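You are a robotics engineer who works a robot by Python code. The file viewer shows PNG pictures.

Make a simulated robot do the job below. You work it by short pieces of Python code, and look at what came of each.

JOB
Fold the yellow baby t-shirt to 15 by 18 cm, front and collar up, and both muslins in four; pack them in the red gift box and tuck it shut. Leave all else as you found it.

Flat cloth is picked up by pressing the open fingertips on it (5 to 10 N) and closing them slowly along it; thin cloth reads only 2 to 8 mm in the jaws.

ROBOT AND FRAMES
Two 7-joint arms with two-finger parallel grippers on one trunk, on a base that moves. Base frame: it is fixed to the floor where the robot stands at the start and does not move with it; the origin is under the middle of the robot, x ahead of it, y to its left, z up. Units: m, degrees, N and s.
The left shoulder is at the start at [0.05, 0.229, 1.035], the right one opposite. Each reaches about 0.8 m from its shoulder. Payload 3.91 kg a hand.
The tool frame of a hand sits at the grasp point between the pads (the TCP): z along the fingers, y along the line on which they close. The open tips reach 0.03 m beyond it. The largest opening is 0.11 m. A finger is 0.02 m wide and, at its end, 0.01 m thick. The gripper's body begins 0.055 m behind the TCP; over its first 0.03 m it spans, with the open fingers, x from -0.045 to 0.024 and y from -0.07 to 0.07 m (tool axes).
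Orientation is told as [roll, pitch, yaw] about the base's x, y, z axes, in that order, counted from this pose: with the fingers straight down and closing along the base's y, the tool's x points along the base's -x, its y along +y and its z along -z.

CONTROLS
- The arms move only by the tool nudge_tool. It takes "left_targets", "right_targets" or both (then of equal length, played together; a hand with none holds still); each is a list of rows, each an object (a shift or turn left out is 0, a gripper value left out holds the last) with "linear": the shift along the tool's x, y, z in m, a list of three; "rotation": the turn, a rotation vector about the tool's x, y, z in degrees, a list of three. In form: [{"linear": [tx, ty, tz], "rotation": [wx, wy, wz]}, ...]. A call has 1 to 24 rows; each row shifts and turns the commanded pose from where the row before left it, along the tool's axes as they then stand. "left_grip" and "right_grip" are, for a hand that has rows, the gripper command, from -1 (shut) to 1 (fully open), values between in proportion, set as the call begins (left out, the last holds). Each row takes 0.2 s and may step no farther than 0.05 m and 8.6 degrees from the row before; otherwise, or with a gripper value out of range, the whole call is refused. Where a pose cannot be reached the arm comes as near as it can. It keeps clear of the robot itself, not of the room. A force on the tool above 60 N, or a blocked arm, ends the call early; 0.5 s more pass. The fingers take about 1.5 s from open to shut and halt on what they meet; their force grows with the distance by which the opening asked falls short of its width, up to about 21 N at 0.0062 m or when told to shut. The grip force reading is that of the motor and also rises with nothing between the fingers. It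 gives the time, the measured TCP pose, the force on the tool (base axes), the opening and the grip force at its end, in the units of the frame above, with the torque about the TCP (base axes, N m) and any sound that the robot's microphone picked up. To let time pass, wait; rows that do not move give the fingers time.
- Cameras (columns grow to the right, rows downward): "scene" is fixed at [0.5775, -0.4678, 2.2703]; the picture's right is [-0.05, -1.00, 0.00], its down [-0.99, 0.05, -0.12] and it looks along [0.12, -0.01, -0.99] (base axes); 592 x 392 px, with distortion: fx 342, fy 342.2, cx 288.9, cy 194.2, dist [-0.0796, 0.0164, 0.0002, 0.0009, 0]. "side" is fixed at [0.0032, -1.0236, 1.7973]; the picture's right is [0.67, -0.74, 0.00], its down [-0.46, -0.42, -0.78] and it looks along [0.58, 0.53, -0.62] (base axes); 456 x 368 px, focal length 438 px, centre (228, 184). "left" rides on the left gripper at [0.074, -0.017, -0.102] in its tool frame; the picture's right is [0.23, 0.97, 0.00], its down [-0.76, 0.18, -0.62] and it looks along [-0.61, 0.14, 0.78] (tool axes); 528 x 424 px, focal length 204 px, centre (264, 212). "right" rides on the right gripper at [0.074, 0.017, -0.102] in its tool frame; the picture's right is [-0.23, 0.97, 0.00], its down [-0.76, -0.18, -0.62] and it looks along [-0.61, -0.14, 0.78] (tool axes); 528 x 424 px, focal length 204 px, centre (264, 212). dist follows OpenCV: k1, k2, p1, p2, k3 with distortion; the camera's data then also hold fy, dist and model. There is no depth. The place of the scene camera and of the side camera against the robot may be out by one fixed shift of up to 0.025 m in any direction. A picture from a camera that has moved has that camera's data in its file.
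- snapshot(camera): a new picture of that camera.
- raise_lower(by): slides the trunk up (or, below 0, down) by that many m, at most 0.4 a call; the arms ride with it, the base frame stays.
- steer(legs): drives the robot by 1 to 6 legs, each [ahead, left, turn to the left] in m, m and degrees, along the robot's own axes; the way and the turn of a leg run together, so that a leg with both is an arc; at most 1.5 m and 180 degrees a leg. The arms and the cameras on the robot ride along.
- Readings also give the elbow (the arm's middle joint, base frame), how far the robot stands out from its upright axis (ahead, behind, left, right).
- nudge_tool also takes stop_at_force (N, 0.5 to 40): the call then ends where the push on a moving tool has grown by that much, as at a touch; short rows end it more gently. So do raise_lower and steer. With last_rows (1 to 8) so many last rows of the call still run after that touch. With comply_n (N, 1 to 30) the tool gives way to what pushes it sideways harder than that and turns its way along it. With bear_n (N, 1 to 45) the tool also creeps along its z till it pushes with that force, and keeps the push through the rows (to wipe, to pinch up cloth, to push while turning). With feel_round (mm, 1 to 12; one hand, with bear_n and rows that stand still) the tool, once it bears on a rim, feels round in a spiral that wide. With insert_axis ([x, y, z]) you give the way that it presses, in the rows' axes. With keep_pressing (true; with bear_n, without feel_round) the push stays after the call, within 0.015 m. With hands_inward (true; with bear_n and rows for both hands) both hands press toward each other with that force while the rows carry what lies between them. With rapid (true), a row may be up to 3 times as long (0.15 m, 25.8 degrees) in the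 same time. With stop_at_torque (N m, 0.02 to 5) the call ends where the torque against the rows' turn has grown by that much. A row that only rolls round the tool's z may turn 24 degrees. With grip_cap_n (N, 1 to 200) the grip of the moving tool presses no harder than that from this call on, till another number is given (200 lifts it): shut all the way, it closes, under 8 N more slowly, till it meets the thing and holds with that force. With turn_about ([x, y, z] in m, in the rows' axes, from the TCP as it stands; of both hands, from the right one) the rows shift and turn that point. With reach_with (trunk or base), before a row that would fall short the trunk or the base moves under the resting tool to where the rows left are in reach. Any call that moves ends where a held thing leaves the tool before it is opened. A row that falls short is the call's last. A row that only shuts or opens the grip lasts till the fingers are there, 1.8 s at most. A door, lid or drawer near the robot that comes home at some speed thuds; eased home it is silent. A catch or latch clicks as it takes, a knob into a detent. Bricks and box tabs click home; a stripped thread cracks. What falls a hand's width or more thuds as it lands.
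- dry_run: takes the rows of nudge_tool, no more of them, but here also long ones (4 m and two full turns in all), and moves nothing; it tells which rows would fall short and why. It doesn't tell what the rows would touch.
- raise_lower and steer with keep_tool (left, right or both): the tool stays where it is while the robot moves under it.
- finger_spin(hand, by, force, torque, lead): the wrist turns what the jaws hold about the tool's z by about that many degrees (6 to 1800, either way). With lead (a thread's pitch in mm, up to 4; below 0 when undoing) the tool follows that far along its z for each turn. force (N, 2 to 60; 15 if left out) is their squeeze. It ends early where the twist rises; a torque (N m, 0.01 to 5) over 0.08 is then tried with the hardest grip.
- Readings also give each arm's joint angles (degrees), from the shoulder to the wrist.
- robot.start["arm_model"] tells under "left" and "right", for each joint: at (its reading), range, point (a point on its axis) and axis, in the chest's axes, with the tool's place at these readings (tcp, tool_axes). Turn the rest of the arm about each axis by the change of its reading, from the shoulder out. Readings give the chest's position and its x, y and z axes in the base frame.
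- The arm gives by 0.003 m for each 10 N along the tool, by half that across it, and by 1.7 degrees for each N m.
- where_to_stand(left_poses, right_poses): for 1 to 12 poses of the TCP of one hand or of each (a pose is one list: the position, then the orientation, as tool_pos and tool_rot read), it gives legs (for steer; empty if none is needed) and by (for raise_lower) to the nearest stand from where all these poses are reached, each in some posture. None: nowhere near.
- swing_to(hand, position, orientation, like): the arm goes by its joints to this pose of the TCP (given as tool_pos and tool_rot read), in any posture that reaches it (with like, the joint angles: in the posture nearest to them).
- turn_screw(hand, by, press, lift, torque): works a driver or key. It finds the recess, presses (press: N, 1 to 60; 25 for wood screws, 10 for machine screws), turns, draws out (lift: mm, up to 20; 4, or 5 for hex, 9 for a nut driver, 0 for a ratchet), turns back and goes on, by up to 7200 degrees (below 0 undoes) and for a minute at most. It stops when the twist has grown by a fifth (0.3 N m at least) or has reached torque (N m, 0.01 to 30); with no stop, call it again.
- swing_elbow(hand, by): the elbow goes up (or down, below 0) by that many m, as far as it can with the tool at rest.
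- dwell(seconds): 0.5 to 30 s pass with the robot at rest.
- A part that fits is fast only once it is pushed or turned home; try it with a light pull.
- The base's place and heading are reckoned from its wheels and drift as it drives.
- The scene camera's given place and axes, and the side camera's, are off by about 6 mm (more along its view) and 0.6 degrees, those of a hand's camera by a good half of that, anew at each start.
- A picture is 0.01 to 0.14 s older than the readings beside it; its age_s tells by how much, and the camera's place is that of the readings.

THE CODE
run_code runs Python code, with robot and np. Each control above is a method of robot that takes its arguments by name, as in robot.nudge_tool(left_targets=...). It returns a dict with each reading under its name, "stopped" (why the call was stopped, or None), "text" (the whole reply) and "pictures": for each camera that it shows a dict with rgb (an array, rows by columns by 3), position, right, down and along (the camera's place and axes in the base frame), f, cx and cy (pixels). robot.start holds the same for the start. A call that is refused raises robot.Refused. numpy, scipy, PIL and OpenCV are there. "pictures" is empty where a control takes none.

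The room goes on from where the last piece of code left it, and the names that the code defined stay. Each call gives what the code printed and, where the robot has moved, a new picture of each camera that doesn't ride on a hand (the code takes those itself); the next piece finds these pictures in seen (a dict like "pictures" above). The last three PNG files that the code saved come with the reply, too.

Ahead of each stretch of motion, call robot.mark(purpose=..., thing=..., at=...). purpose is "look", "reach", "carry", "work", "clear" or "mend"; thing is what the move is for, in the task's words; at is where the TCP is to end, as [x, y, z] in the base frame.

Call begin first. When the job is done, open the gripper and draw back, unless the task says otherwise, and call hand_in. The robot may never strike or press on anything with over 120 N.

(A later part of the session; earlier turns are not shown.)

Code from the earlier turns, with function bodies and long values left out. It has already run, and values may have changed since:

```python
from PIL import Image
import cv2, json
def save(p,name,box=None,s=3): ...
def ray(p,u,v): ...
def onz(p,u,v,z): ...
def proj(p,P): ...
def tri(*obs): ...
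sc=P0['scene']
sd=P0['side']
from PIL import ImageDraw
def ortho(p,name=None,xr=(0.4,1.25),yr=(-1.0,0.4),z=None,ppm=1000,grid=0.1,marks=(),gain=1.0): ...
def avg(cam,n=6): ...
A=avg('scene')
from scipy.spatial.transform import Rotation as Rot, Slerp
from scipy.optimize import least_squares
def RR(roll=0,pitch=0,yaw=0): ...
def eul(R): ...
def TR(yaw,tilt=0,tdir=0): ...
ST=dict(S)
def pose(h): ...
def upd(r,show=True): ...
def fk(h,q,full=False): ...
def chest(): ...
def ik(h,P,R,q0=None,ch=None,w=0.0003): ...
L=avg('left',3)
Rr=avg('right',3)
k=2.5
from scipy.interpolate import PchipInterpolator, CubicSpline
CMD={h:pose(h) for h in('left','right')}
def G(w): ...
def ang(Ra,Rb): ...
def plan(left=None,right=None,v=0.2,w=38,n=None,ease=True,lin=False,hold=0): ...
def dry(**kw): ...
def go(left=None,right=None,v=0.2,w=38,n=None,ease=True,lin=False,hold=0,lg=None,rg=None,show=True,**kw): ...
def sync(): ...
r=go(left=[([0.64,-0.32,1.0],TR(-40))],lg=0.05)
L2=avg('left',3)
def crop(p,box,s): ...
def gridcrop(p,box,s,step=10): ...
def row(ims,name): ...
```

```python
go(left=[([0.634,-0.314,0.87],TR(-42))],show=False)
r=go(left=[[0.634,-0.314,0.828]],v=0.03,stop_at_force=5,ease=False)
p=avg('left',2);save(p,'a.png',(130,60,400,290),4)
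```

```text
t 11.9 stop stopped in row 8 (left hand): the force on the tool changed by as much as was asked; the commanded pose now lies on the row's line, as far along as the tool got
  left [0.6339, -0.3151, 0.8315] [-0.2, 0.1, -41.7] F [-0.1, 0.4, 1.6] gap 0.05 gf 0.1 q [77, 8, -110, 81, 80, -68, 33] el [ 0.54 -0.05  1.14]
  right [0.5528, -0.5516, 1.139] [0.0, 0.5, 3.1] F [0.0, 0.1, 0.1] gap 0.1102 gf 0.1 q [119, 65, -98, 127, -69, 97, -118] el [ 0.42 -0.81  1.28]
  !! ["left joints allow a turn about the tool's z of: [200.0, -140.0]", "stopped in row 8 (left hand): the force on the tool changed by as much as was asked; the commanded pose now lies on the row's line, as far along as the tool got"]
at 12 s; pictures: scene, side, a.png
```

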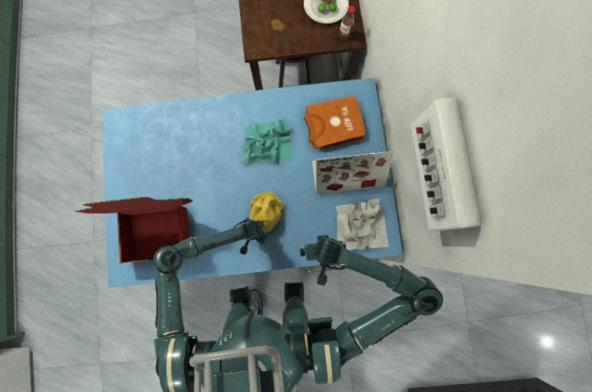

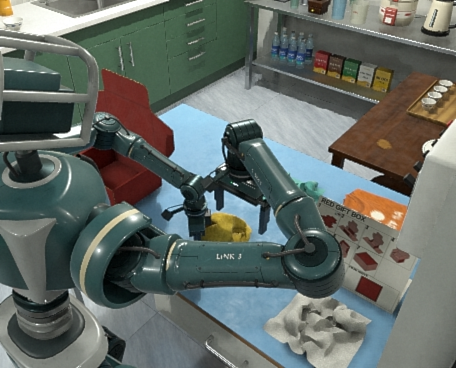

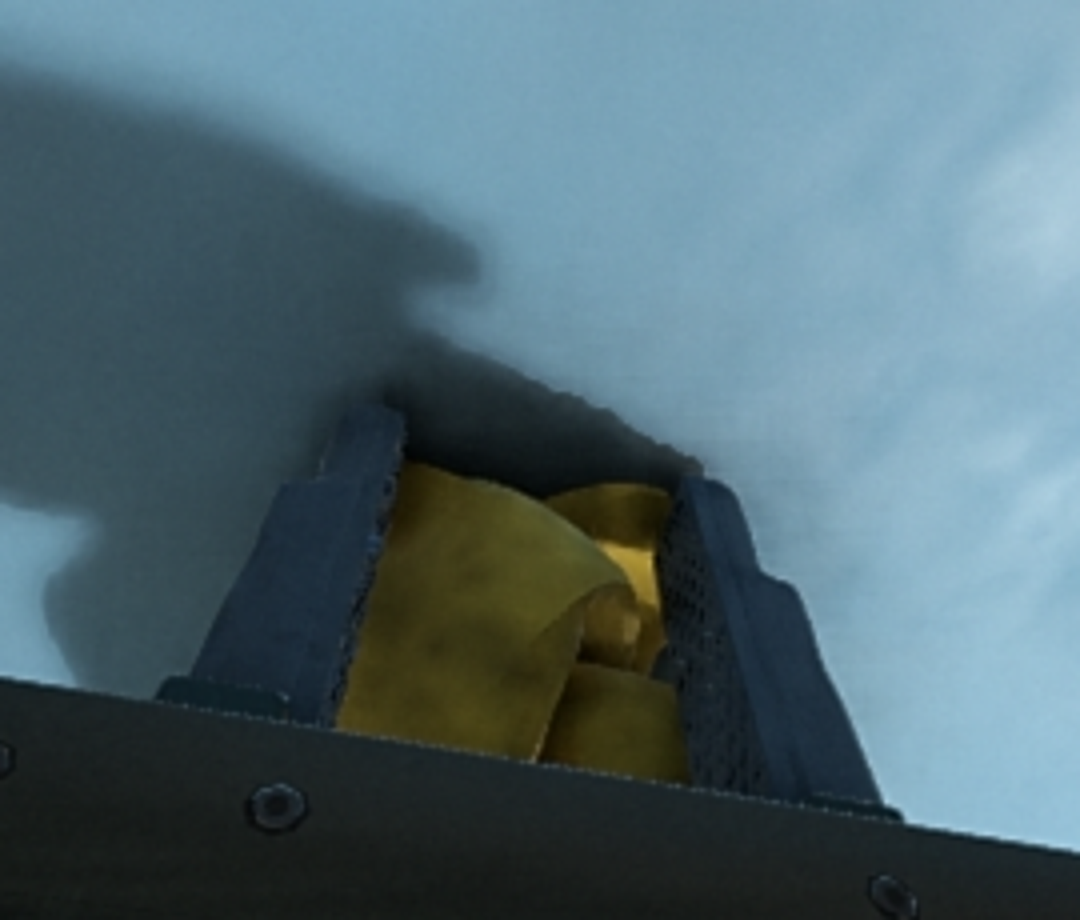

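```python
ZT=0.802
r=go(left=[CMD['left'][0]],n=1,lg=0.0)
robot.mark(purpose='work',thing='yellow baby t-shirt',at=[0.66,-0.33,1.30])
wp=[([0.64,-0.32,1.0],TR(-40,10,-40)),([0.66,-0.33,1.30],TR(-40,60,-40))]
dry(left=wp)
r=go(left=wp,v=0.2)
R2=avg('right',3);save(R2,'a.png',None,2.5)
```

```text
t 13.3 stop None
  left [0.6342, -0.315, 0.8312] [-0.1, 0.1, -41.8] F [0.0, 0.2, 2.4] gap 0.0072 gf 13.8 q [77, 8, -109, 81, 80, -68, 33] el [ 0.54 -0.05  1.14]
  right [0.5528, -0.5516, 1.139] [0.0, 0.5, 3.1] F [0.1, 0.1, 0.0] gap 0.1102 gf 0.0 q [119, 65, -98, 127, -69, 97, -118] el [ 0.42 -0.81  1.28]
  !! ["left joints allow a turn about the tool's z of: [200.0, -140.0]"]
dry 13 rows: every row is in reach
t 16.4 stop None
  left [0.6589, -0.3295, 1.3] [0.0, -60.2, -40.0] F [-0.4, 0.0, 2.1] gap 0.0072 gf 13.9 q [111, 31, -77, 114, 72, -62, 52] el [0.49 0.07 1.32]
  right [0.5531, -0.5517, 1.1389] [0.0, 0.5, 3.1] F [0.0, 0.1, -0.2] gap 0.1102 gf 0.1 q [119, 65, -98, 127, -69, 97, -118] el [ 0.42 -0.81  1.28]
  !! ["left joints allow a turn about the tool's z of: [230.0, -160.0]"]
at 18 s; pictures: scene, side, a.png
```

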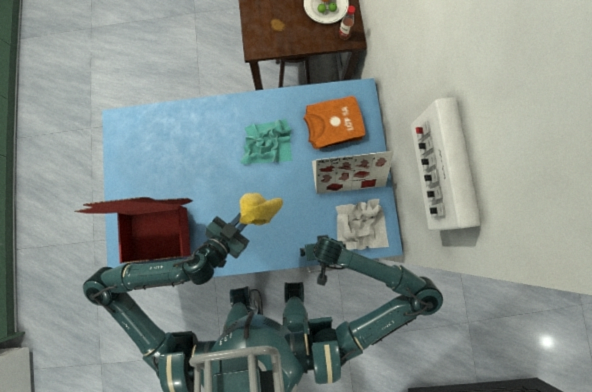

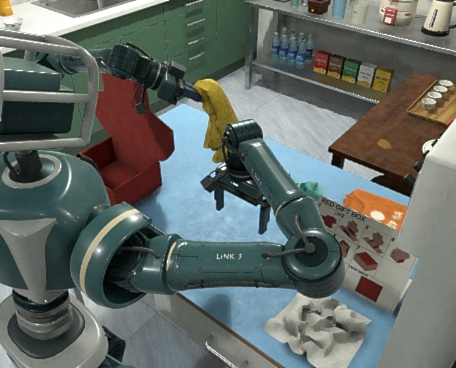

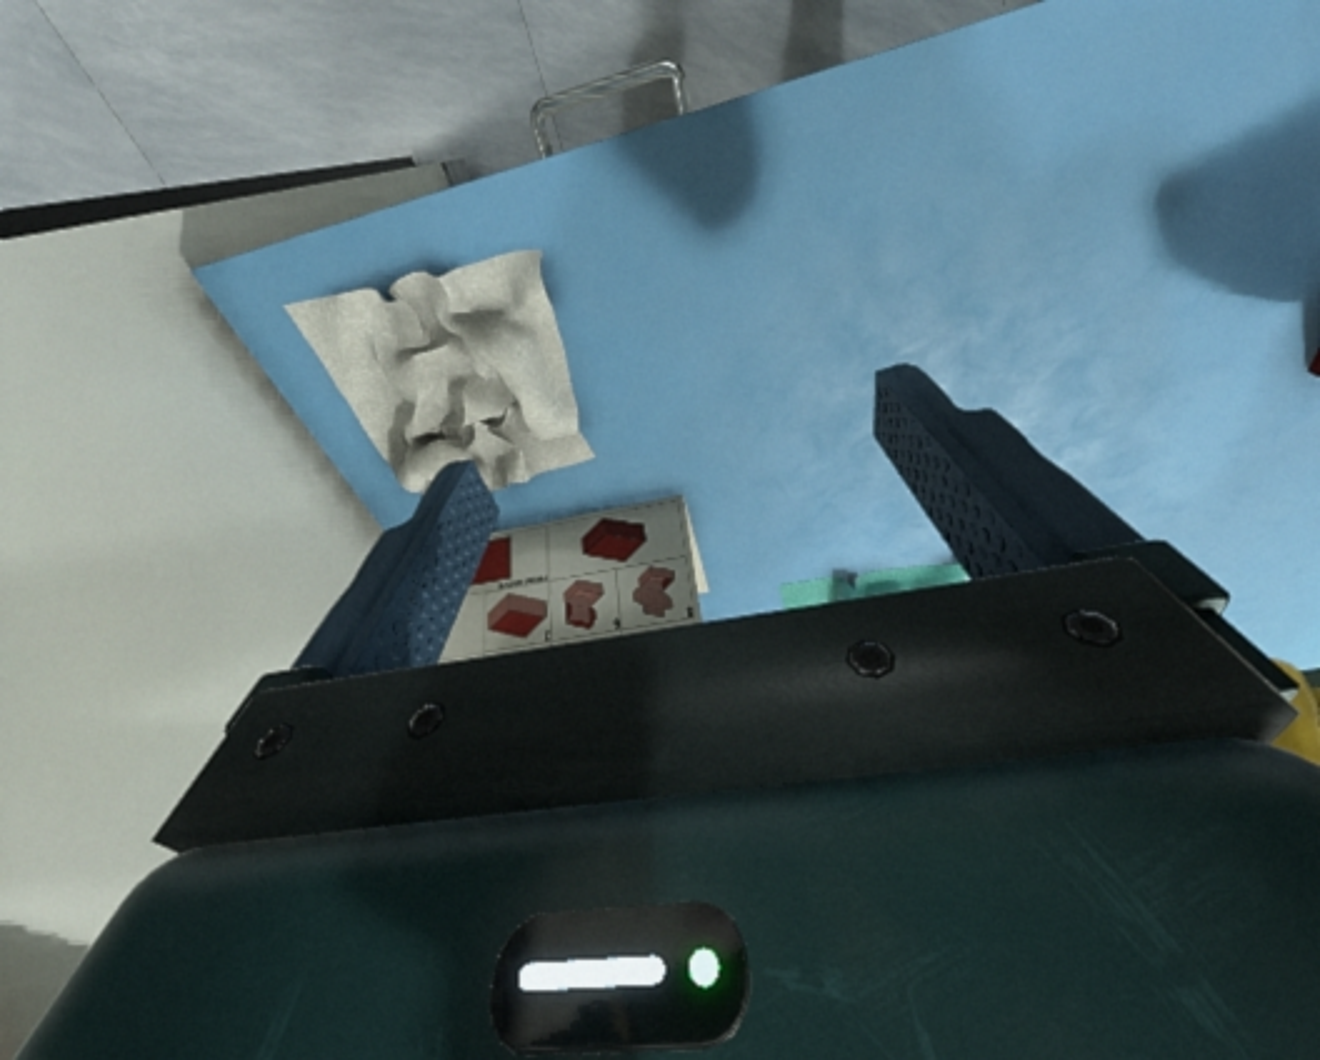

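```python
L3=avg('left',3);A3=avg('scene',4);B3=avg('side',4)
save(L3,'a.png',None,2.5)
row([gridcrop(B3,(170,60,270,190),7),gridcrop(A3,(220,175,300,245),9)],'b.png')
```

```text
at 18 s; pictures: a.png, b.png
```

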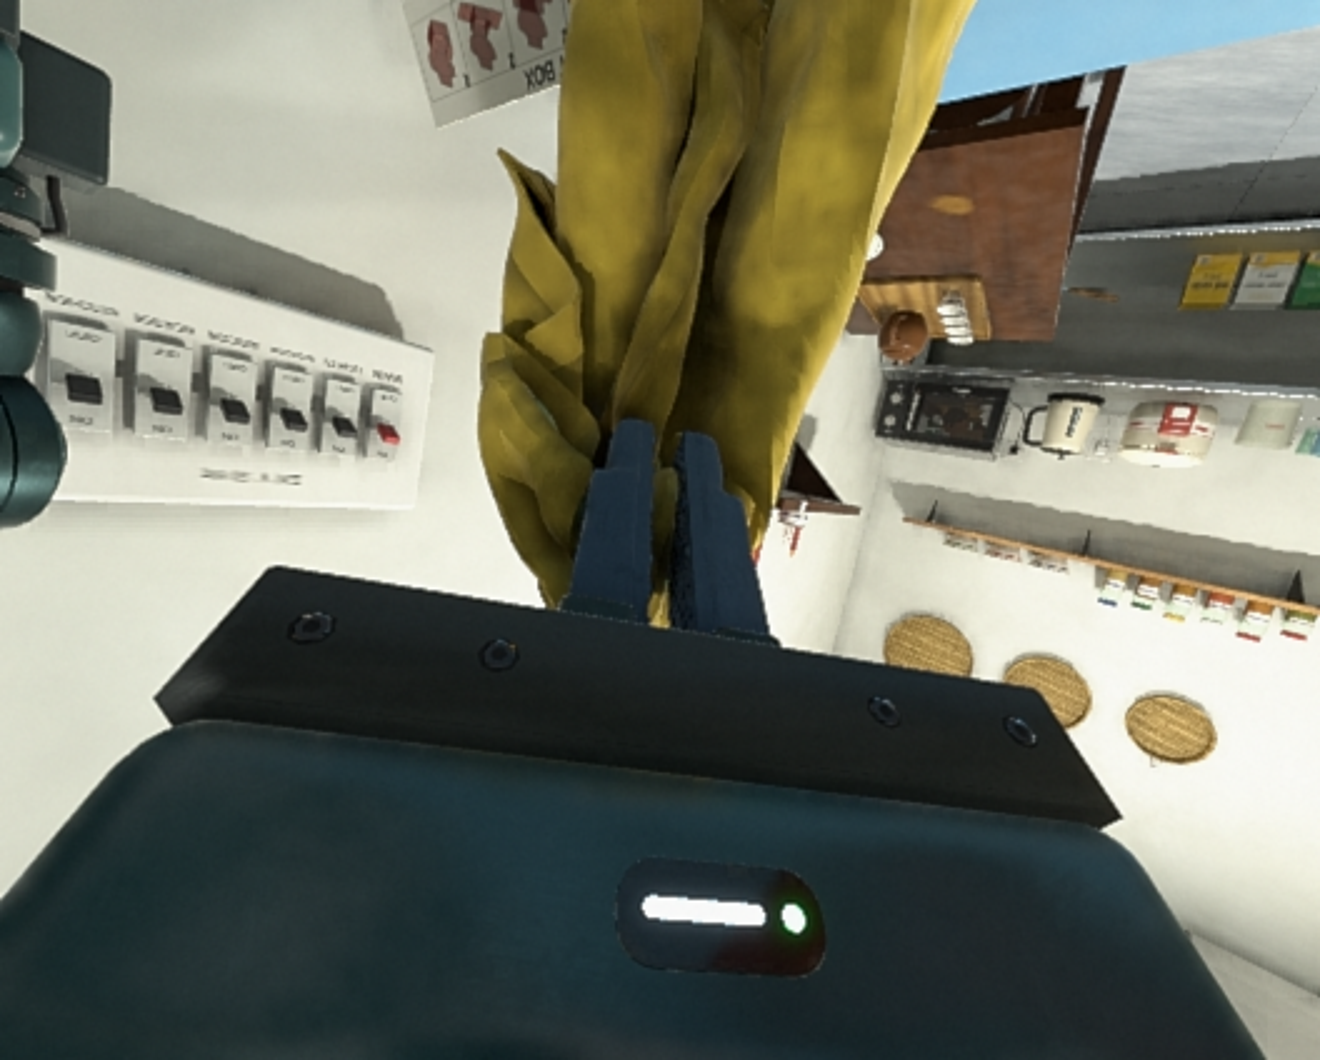

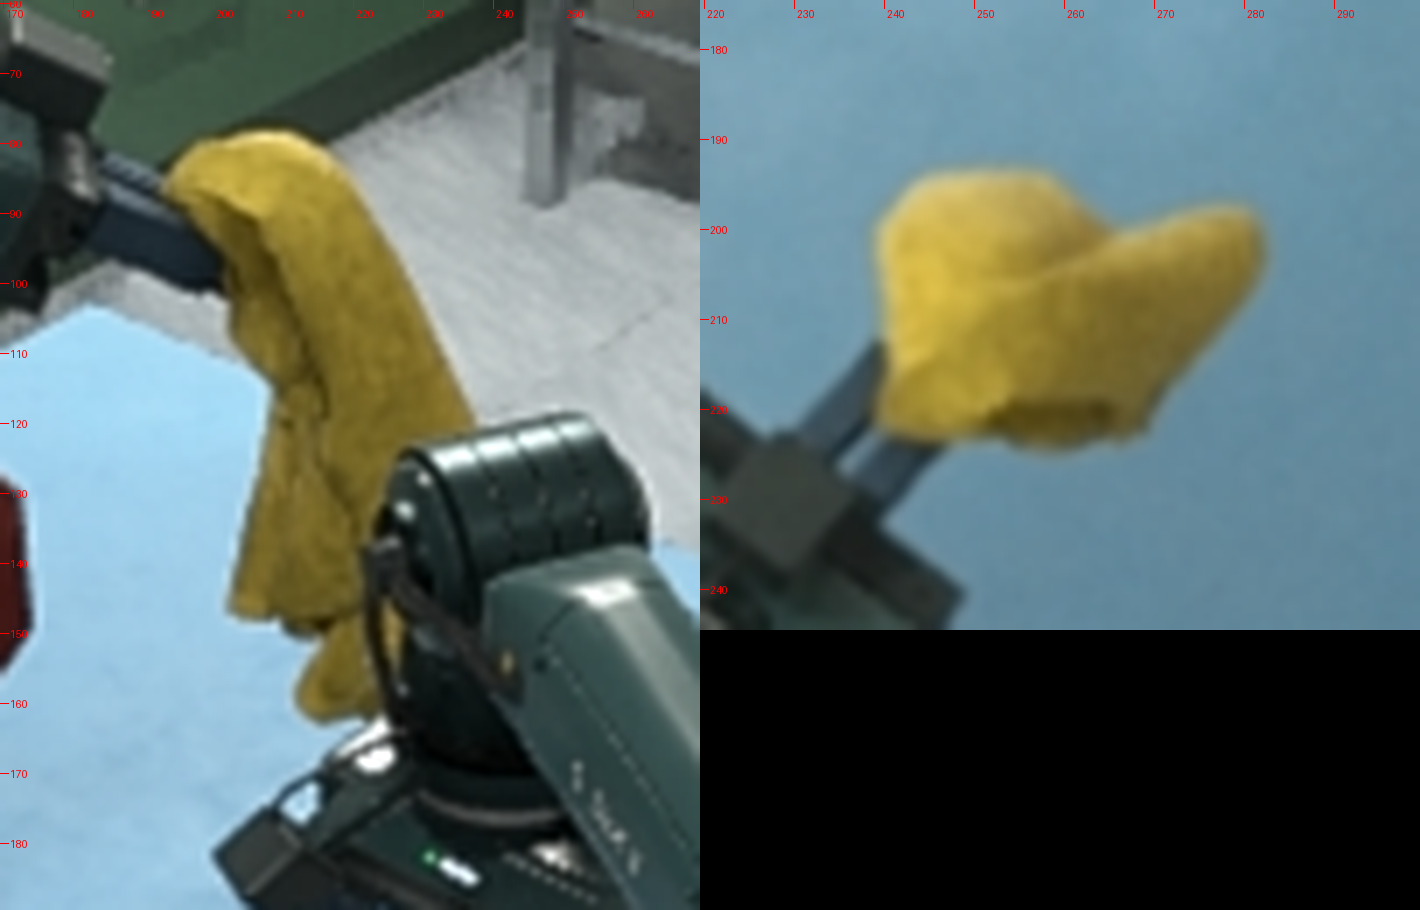

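```python
for P,R in [([0.62,-0.56,1.05],TR(70,80,70)),([0.62,-0.56,1.05],TR(-110,80,70)),([0.62,-0.56,1.02],TR(-110,90,70)),([0.62,-0.56,1.15],TR(70,85,70)),([0.68,-0.38,1.02],TR(-110,80,70)),([0.68,-0.38,1.02],TR(70,80,70))]:
    print(P,eul(R).round(),ik('right',P,R), ang(CMD['right'][1],R))
    dry(right=[(P,R)])
```

```text
[0.62, -0.56, 1.05] [ -0. -80.  70.] (array([ -35.,  108.,   -3.,  114., -149.,  -45., -140.]), 0.0, 0.0, array([ 0.35, -0.84,  1.28])) 100.89037527856414
dry 15 rows: right hand would fall short: row 9, 10, 11, 12, 13, 14, 15 (row 9: joint 7 at its end (1 is at the shoulder); short by 0.007 m and 6.0 degrees; another posture of the arm reaches the last pose; with reach_with the robot looks for a place from which the rows are in reach)
[0.62, -0.56, 1.05] [   0.   80. -110.] (array([  94.,   89., -120.,  114.,    2.,   40., -115.]), 0.0, 0.0, array([ 0.31, -0.86,  1.21])) 129.85147519079797
dry 19 rows: every row is in reach
solution.py:74: UserWarning: Gimbal lock detected. Setting third angle to zero since it is not possible to uniquely determine all angles.
[0.62, -0.56, 1.02] [110.  90.   0.] (array([  80.,   83., -117.,  107.,   22.,   50., -138.]), 0.0, 0.0, array([ 0.34, -0.85,  1.2 ])) 133.9091716878845
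dry 19 rows: every row is in reach
[0.62, -0.56, 1.15] [ -0. -85.  70.] (array([   4.,  103.,  -22.,  119., -161.,  -44., -116.]), 0.0, 0.1, array([ 0.3 , -0.85,  1.28])) 104.43080958446991
dry 15 rows: right hand would fall short: row 9, 10, 11, 12, 13, 14, 15 (row 9: joint 7 at its end (1 is at the shoulder); short by 0.003 m and 5.0 degrees; another posture of the arm reaches the last pose; with reach_with the robot looks for a place from which the rows are in reach)
[0.68, -0.38, 1.02] [   0.   80. -110.] (array([ 57.,  57., -80., 110., -22.,  13., -94.]), 0.0, 0.0, array([ 0.44, -0.79,  1.12])) 129.85147519079797
dry 19 rows: every row is in reach
[0.68, -0.38, 1.02] [ -0. -80.  70.] (array([  86.,   55., -116.,  110., -129.,  -18., -157.]), 0.0, 0.0, array([ 0.47, -0.78,  1.19])) 100.89037527856414
dry 15 rows: every row is in reach
at 18 s; pictures: scene, side
```

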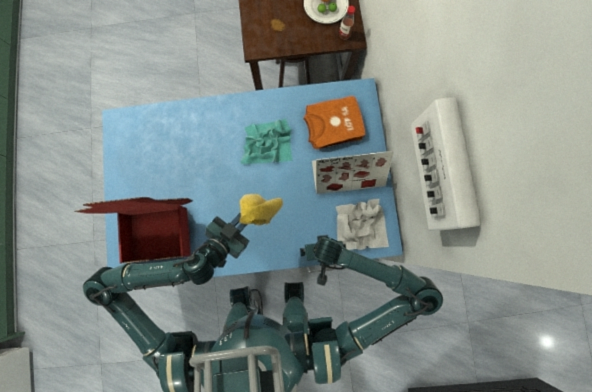

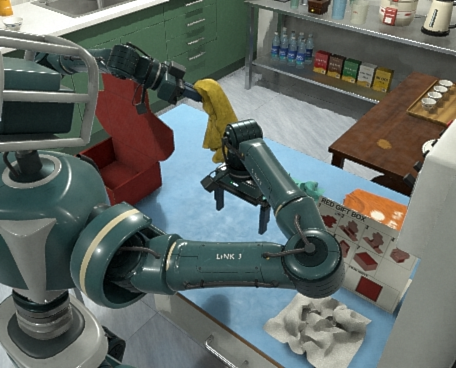

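```python
import warnings;warnings.filterwarnings('ignore')
robot.mark(purpose='reach',thing='yellow baby t-shirt',at=[0.69,-0.37,1.03])
r=go(right=[([0.63,-0.53,1.03],TR(-112,75,68))],rg=0.07)
R3=avg('right',3);B3=avg('side',4);save(R3,'a.png',None,2.5)
row([gridcrop(B3,(170,60,270,190),7)],'b.png')
```

```text
t 22.0 stop None
  left [0.6582, -0.3291, 1.2996] [0.0, -60.2, -40.1] F [-0.7, 0.0, 2.1] gap 0.0072 gf 13.6 q [111, 31, -77, 115, 72, -62, 52] el [0.49 0.07 1.32]
  right [0.6302, -0.529, 1.031] [0.2, 74.8, -112.1] F [0.6, 0.0, -3.0] gap 0.0698 gf 0.0 q [78, 85, -104, 117, -4, 29, -109] el [ 0.33 -0.85  1.2 ]
  !! ["right joints allow a turn about the tool's z of: [290.0, -60.0]"]
at 22 s; pictures: scene, side, a.png, b.png
```

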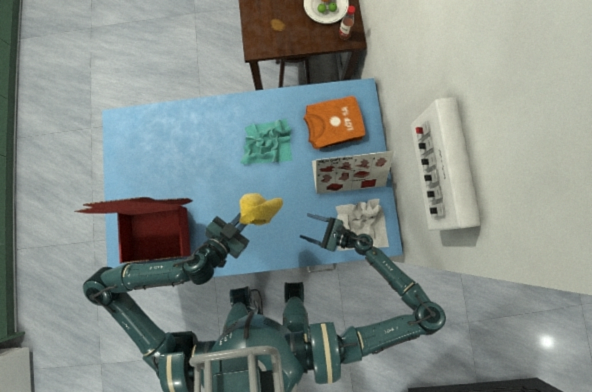

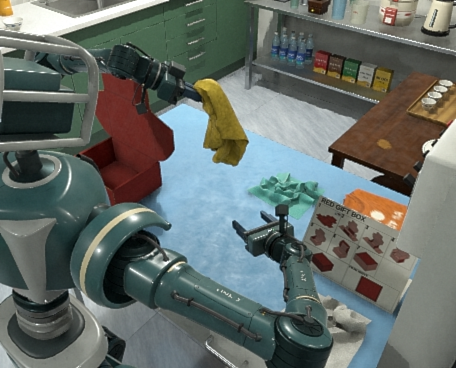

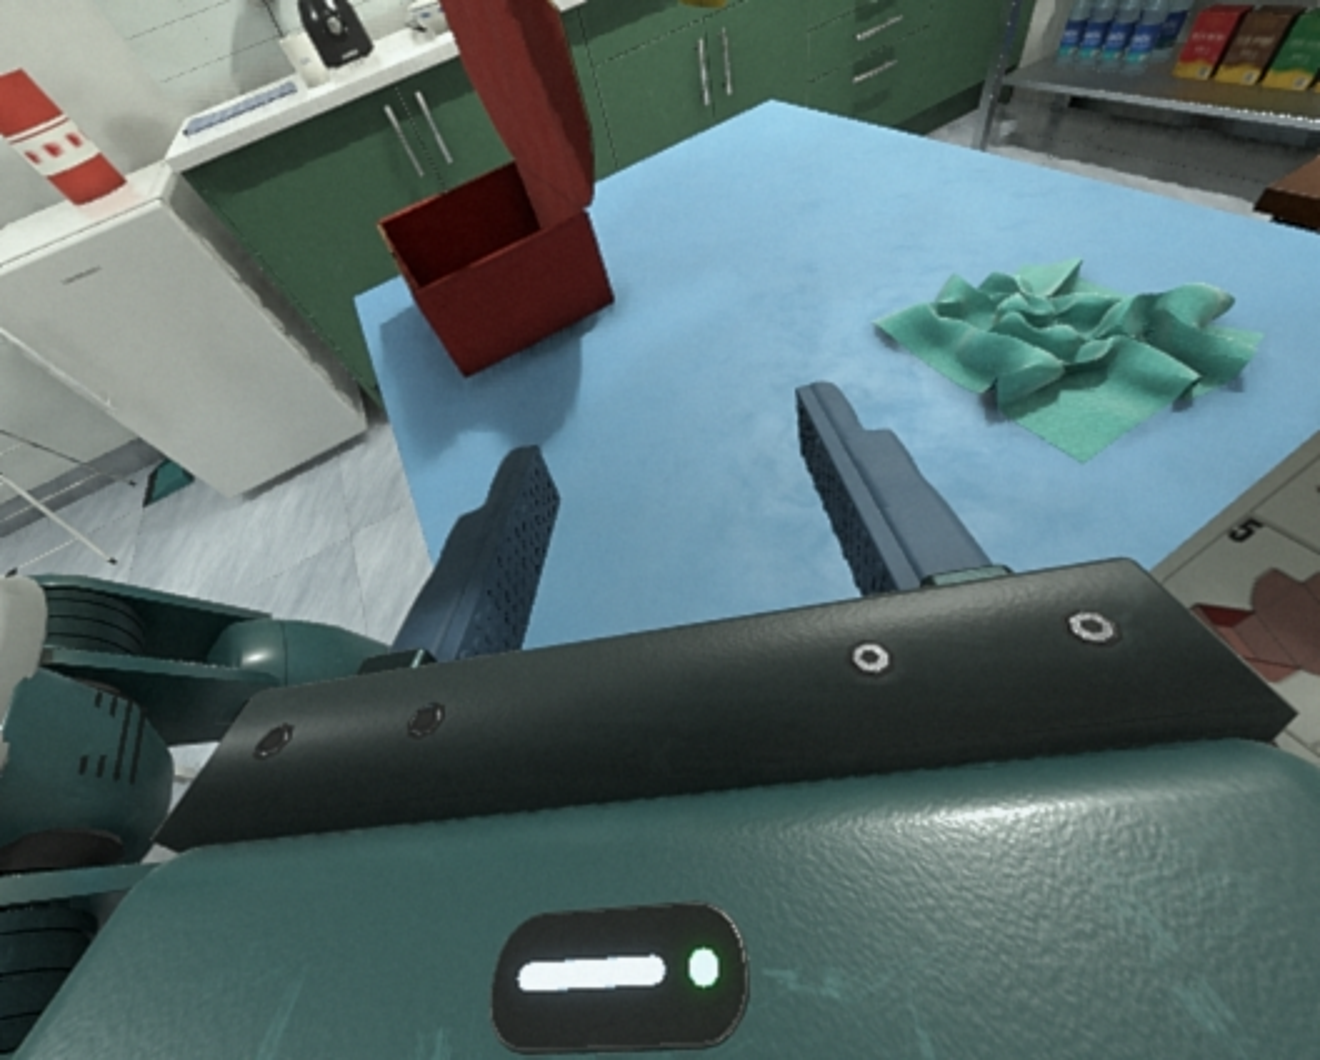

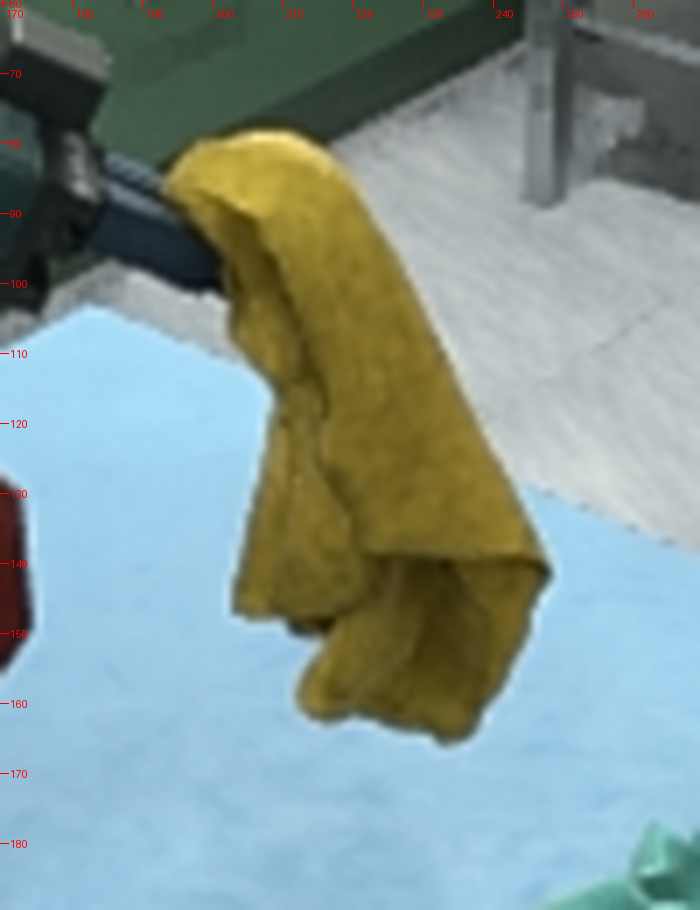

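```python
r=go(left=[([0.66,-0.33,1.11],TR(-40,50,-40))],v=0.15)
R4=avg('right',3);B4=avg('side',4);A4=avg('scene',4);L4=avg('left',2)
row([gridcrop(R4,(190,0,390,200),5),gridcrop(B4,(170,110,270,240),7)],'a.png');save(L4,'b.png',None,2)
```

```text
t 24.0 stop None
  left [0.6592, -0.3299, 1.1094] [0.4, -50.1, -40.4] F [-0.4, -0.1, 1.9] gap 0.0072 gf 14.0 q [94, 30, -91, 121, 52, -58, 60] el [0.51 0.06 1.23]
  right [0.6299, -0.5293, 1.0303] [0.3, 74.8, -111.9] F [0.6, -0.1, -3.1] gap 0.0698 gf 0.0 q [83, 84, -110, 117, -3, 29, -110] el [ 0.33 -0.85  1.2 ]
  !! ["left joints allow a turn about the tool's z of: [330.0, -180.0]"]
at 25 s; pictures: scene, side, a.png, b.png
```

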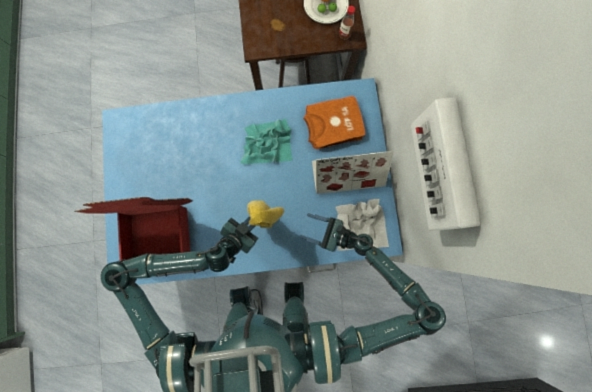

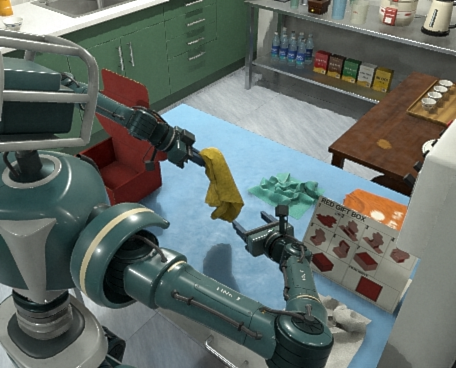

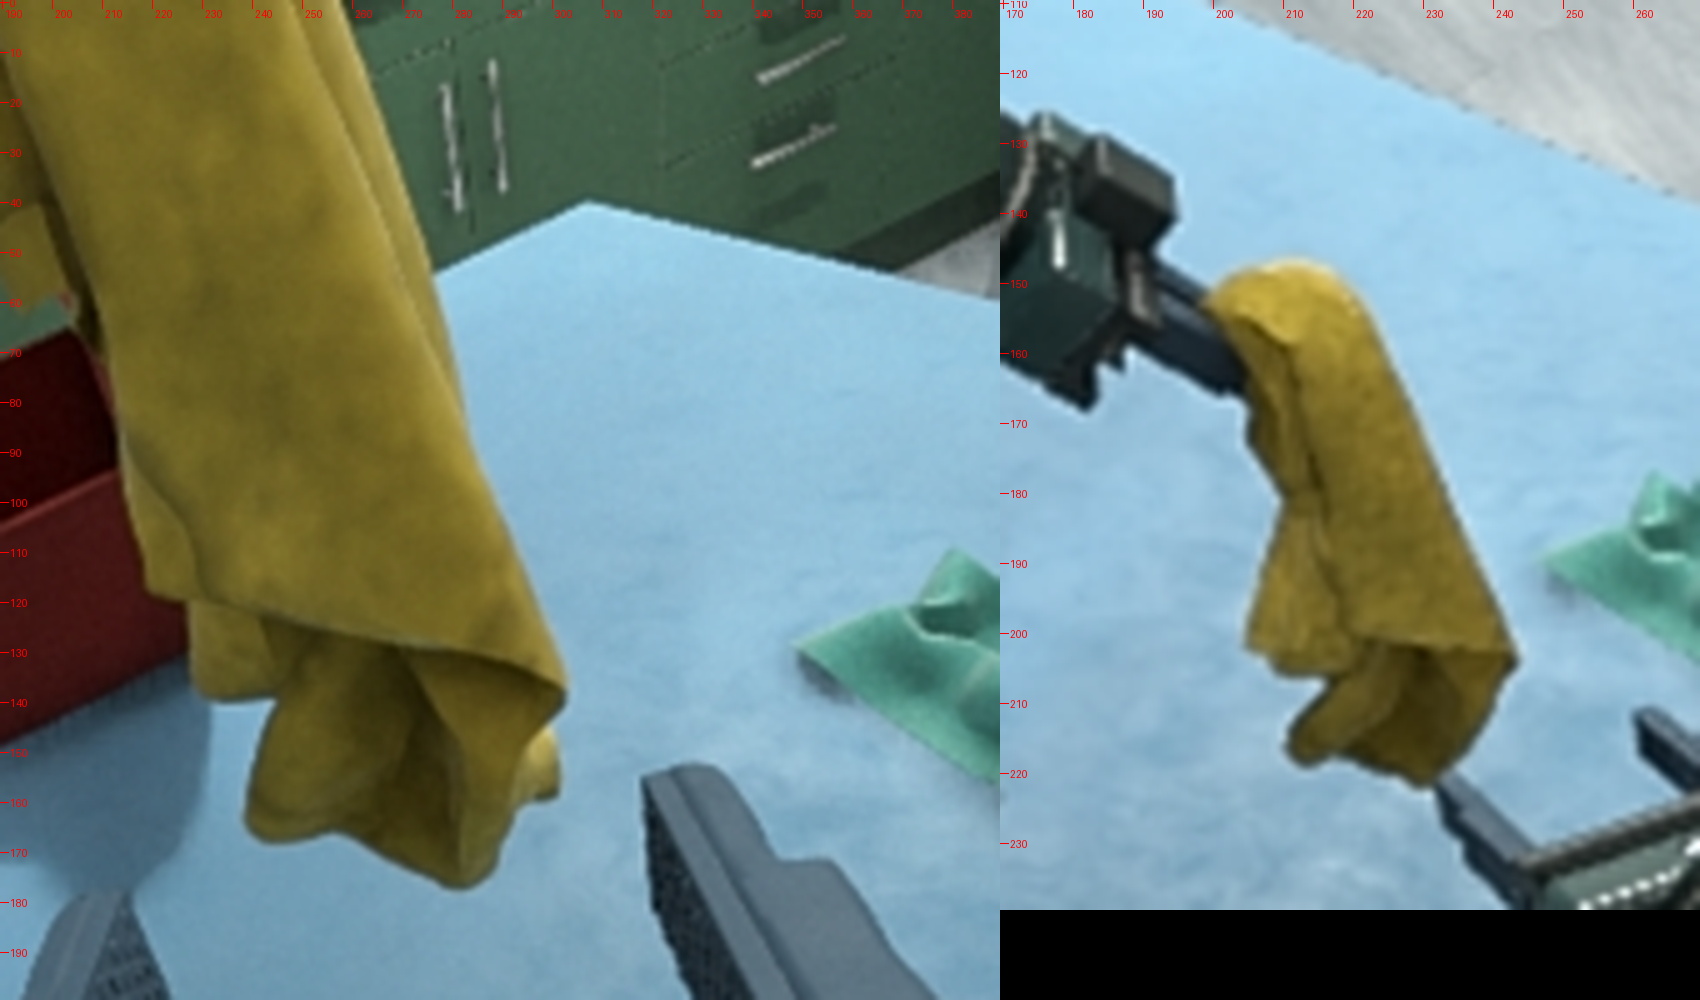

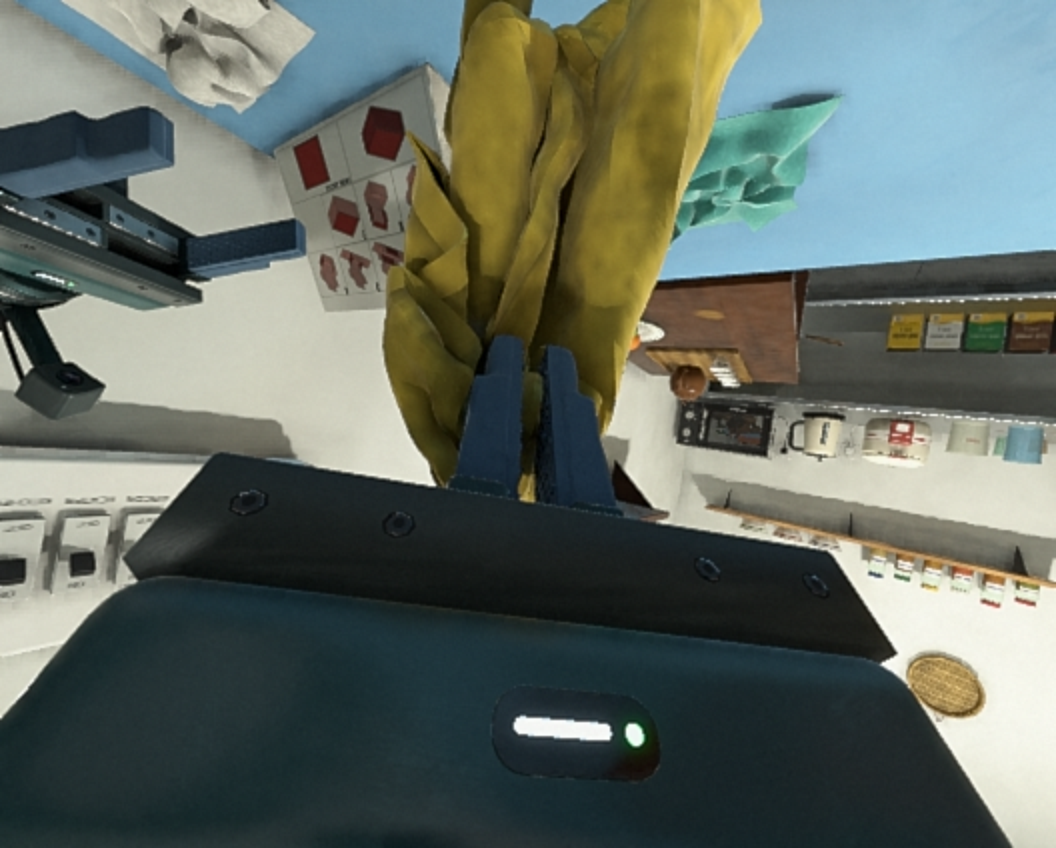

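```python
def gridcrop(p,box,s,step=10,gain=1):
    q={'rgb':np.clip(p['rgb']*float(gain),0,255).astype(np.uint8)}
    I=crop(q,box,s);d=ImageDraw.Draw(I,'RGBA')
    for u in range(int(np.ceil(box[0]/step))*step,box[2],step):
        x=(u-box[0])*s;d.line([(x,0),(x,8)],fill=(255,0,0,255));d.text((x+2,8),str(u),fill=(255,0,0,255))
    for v in range(int(np.ceil(box[1]/step))*step,box[3],step):
        y=(v-box[1])*s;d.line([(0,y),(8,y)],fill=(255,0,0,255));d.text((10,y-5),str(v),fill=(255,0,0,255))
    return I
k=2.5
obs={ # name: list of (pic,u,v)
 'wFL':[(L,39/k,124/k),(Rr,595/k,457/k),(L4,315/2,33/2),('scene',60+1104/4,60+584/4),('side',270+250/7,170+818/7)],
 'wNR':[(Rr,285/k,306/k),('scene',60+1315/4,60+746/4)],
 'cardNL':[(L,185/k,249/k),(Rr,682/k,495/k),(L4,428/2,63/2),('scene',60+1030/4,60+535/4),('side',270+177/7,170+632/7)],
 'gNR':[(Rr,780/k,585/k),(R3,1085/k,462/k),('scene',60+929/4,60+403/4),('side',270+193/7,170+346/7)],
 'tabFL':[(R3,772/k,99/k),('scene',60+170/4,60+203/4),('side',40+717/5,50+268/5)],
 'tabNR':[(Rr,191/k,269/k),('scene',60+1368/4,60+777/4)],
 'tabNL':[(R3,354/k,298/k),('side',92/3,560/3)],
 'boxNRb':[(L,944/k,144/k),(R3,468/k,377/k),('side',40+392/5,50+824/5),('scene',60+484/4,60+999/4)][:3],
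 'boxFRb':[(L,825/k,402/k),(R3,614/k,300/k),('side',40+609/5,50+677/5)],
 'boxNRt':[(L,1017/k,149/k),(R3,413/k,291/k),('side',40+368/5,50+703/5)],
}
flat=[n for n in obs if n!='boxNRt']
def adj(p,x):
    q=dict(p);Rm=Rot.from_rotvec(np.radians(x[3:6])).as_matrix()
    q['position']=p['position']+x[:3]
    for a in('right','down','along'): q[a]=Rm@p[a]
    return q
def adjh(p,x):
    B_=np.stack([p['right'],p['down'],p['along']],1)
    return adj(p,np.r_[B_@x[:3],B_@x[3:]])
names=list(obs)
side_of={id(L):'l',id(L4):'l',id(Rr):'r',id(R3):'r'}
def res(x):
    sh=x[:3];cs=adj(sc,x[3:9]+np.r_[sh,0,0,0]);cd=adj(sd,x[9:15]+np.r_[sh,0,0,0]);xl=x[15:21];xr=x[21:27];X=x[27:].reshape(-1,3)
    o=[sh/0.025,x[3:6]/0.008,x[6:9]/0.6,x[9:12]/0.008,x[12:15]/0.6,xl[:3]/0.004,xl[3:]/0.4,xr[:3]/0.004,xr[3:]/0.4]
    for n,P in zip(names,X):
        if n in flat: o.append([(P[2]-0.803)/0.0015])
        for p,u,v in obs[n]:
            c=cs if isinstance(p,str) and p=='scene' else cd if isinstance(p,str) else adjh(p,xl if side_of[id(p)]=='l' else xr)
            o.append((proj(c,P)[0]-[u,v])/0.7)
    return np.concatenate(o)
X0=[onz(obs[n][0][0],*obs[n][0][1:],0.803 if n in flat else 0.92) for n in names]
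s=least_squares(res,np.r_[np.zeros(27),np.ravel(X0)]);x=s.x
print(np.round(x[:27],4),'rms',np.sqrt(np.mean(s.fun**2)));print(s.fun[27:].round(1))
for n,P in zip(names,x[27:].reshape(-1,3)): print(n,P.round(4))
CAL={'scene':x[3:9]+np.r_[x[:3],0,0,0],'side':x[9:15]+np.r_[x[:3],0,0,0],'left':x[15:21],'right':x[21:27]}
```

```text
[ 1.300e-02  1.120e-02 -1.680e-02  4.800e-03  3.100e-03 -4.100e-03
  2.472e-01 -4.514e-01 -4.173e-01 -3.500e-03 -2.000e-03  2.400e-03
  2.093e-01  3.832e-01 -1.401e-01  1.300e-03  1.200e-03  3.000e-04
 -2.137e-01 -1.616e-01 -1.925e-01 -3.500e-03  8.000e-04  6.400e-03
 -1.828e-01 -2.390e-01  1.457e-01] rms 0.45709627170915335
[-0.4 -0.1 -0.2 -0.2 -0.1  0.5  0.5 -0.2  0.9 -0.3  0.1  0.1 -0.  -0.3
  0.  -0.6 -0.6 -0.5  0.   0.2  0.3 -0.3  0.1 -1.2 -0.1 -0.2  0.1 -0.2
 -0.3  0.8 -0.6 -0.2  0.4  0.2  0.6  0.1 -0.3 -0.6 -0.5  0.4 -0.4 -0.
  0.1  0.1  0.2 -0.2  0.5 -0.2  0.3  0.5  0.  -0.3  0.2  0.1 -0.2  0.3
 -0.3  0.  -0.5  0.4  0.2  0.6 -0.8  1.1 -0.   0.3 -0.4  0.1 -0.  -0.
  0.4  0.4 -0.5]
wFL [ 0.7211 -0.654   0.8024]
wNR [ 0.5413 -0.8643  0.8031]
cardNL [ 0.7815 -0.5765  0.8021]
gNR [ 0.9303 -0.4825  0.8027]
tabFL [1.222  0.366  0.8026]
tabNR [ 0.504  -0.9189  0.8032]
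tabNL [0.4365 0.3262 0.8034]
boxNRb [ 0.5541 -0.0284  0.8032]
boxFRb [ 0.7547 -0.0178  0.8033]
boxNRt [ 0.5554 -0.0342  0.9115]
at 25 s; pictures: none, as the robot has not moved
```

```python
ZT=0.803
def cal(p,cam): return adj(p,CAL[cam]) if cam in('scene','side') else adjh(p,CAL[cam])
_avg=avg
def pic(cam,n=3): return cal(_avg(cam,n),cam)
_proj=proj
def ortho(p,name=None,xr=(0.4,1.25),yr=(-1.0,0.4),z=None,ppm=1000,grid=0.1,marks=(),gain=1.0,lines=()):
    z=ZT if z is None else z
    H=int(round((xr[1]-xr[0])*ppm));W=int(round((yr[1]-yr[0])*ppm))
    X=xr[1]-(np.arange(H)+.5)/ppm;Y=yr[1]-(np.arange(W)+.5)/ppm
    XX,YY=np.meshgrid(X,Y,indexing='ij')
    PP=np.stack([XX.ravel(),YY.ravel(),np.full(H*W,z)],1)
    uv=proj(p,PP)-0.5
    uv[((PP-p['position'])@p['along'])<0.01]=-100
    uv=uv.reshape(H,W,2).astype(np.float32)
    im=cv2.remap(p['rgb'],uv[...,0],uv[...,1],cv2.INTER_CUBIC)
    if gain!=1: im=np.clip(im*float(gain),0,255).astype(np.uint8)
    I=Image.fromarray(im);d=ImageDraw.Draw(I,'RGBA')
    if grid:
        for x in np.arange(np.ceil(xr[0]/grid-1e-6)*grid,xr[1],grid):
            r=(xr[1]-x)*ppm;d.line([(0,r),(W,r)],fill=(0,0,0,40));d.text((2,r-11),'%.2f'%x,fill=(255,0,0,255))
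        for y in np.arange(np.ceil(yr[0]/grid-1e-6)*grid,yr[1],grid):
            c=(yr[1]-y)*ppm;d.line([(c,0),(c,H)],fill=(0,0,0,40));d.text((c+2,2),'%.2f'%y,fill=(255,0,0,255))
    for m in marks:
        c=(yr[1]-m[1])*ppm;r=(xr[1]-m[0])*ppm;d.ellipse([c-4,r-4,c+4,r+4],outline=(255,0,255,255),width=2)
    for ln in lines: d.line([((yr[1]-m[1])*ppm,(xr[1]-m[0])*ppm) for m in ln],fill=(255,0,255,200))
    if name: I.save(name)
    return I
r4=cal(R4,'right');b4=cal(B4,'side');a4=cal(A4,'scene')
def cc(x,y,box,s,x0=0): return box[0]+(x-x0)/s,box[1]+y/s
for n,(a,b) in {'low':((460,886),(1428,785)),'left lobe':((265,838),(1302,765)),'right tip':((566,690),(1518,660)),'front corner':((148,595),(1247,650)),'second':((215,698),(1305,675))}.items():
    print(n,tri((r4,*cc(*a,(190,0),5)),(b4,*cc(*b,(170,110),7,1000))))
row([gridcrop(A4,(225,185,295,245),12)],'a.png')
```

```text
low (array([ 0.6844, -0.4118,  0.9211]), [0.0002, 0.0002])
left lobe (array([ 0.6428, -0.3817,  0.9424]), [0.0003, 0.0003])
right tip (array([ 0.7078, -0.4381,  0.9877]), [0.0008, 0.0008])
front corner (array([ 0.6384, -0.3601,  1.0008]), [0.0052, 0.0052])
second (array([ 0.6447, -0.3831,  0.9887]), [0.0012, 0.0012])
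at 25 s; pictures: a.png
```

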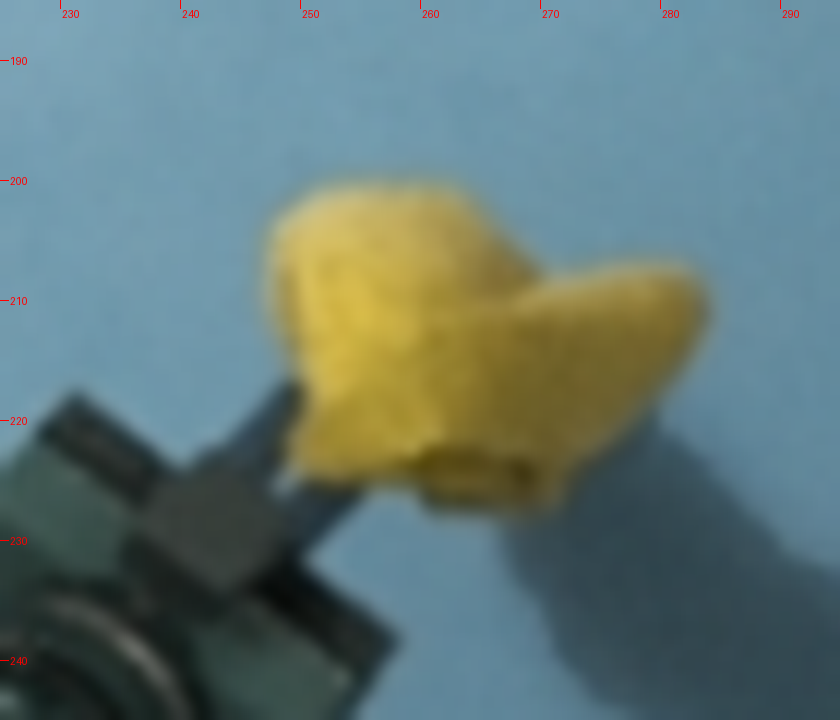

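```python
def sh(r=None):
    for h in('left','right'): print(' ',h,ST[h+'_tool_pos'],ST[h+'_tool_rot'],'F',ST[h+'_ft_force'],'gap',ST[h+'_finger_gap'])
a=dict(left=[([0.675,-0.32,1.12],TR(-85,50,-85))],right=[([0.645,-0.50,0.95],TR(-98,80,82))])
dry(**a);r=go(**a,rg=0.06)
r5=pic('right');b5=pic('side',4);a5=pic('scene',3)
row([gridcrop(r5,(160,0,380,230),4.5),gridcrop(b5,(170,120,270,250),7)],'a.png')
```

```text
dry 7 rows: every row is in reach
t 26.6 stop None
  left [0.6747, -0.3201, 1.1208] [-0.4, -50.1, -84.7] F [1.1, 0.9, 2.0] gap 0.0068 gf 13.4 q [88, 34, -83, 99, 113, -51, -30] el [0.5  0.08 1.21]
  right [0.6444, -0.4994, 0.9507] [-0.1, 79.9, -98.2] F [0.3, 0.0, -2.7] gap 0.0601 gf 0.1 q [69, 66, -107, 96, 7, 47, -129] el [ 0.41 -0.82  1.16]
  !! ["left joints allow a turn about the tool's z of: [140.0, -230.0]", "right joints allow a turn about the tool's z of: [320.0, -50.0]"]
at 27 s; pictures: scene, side, a.png
```

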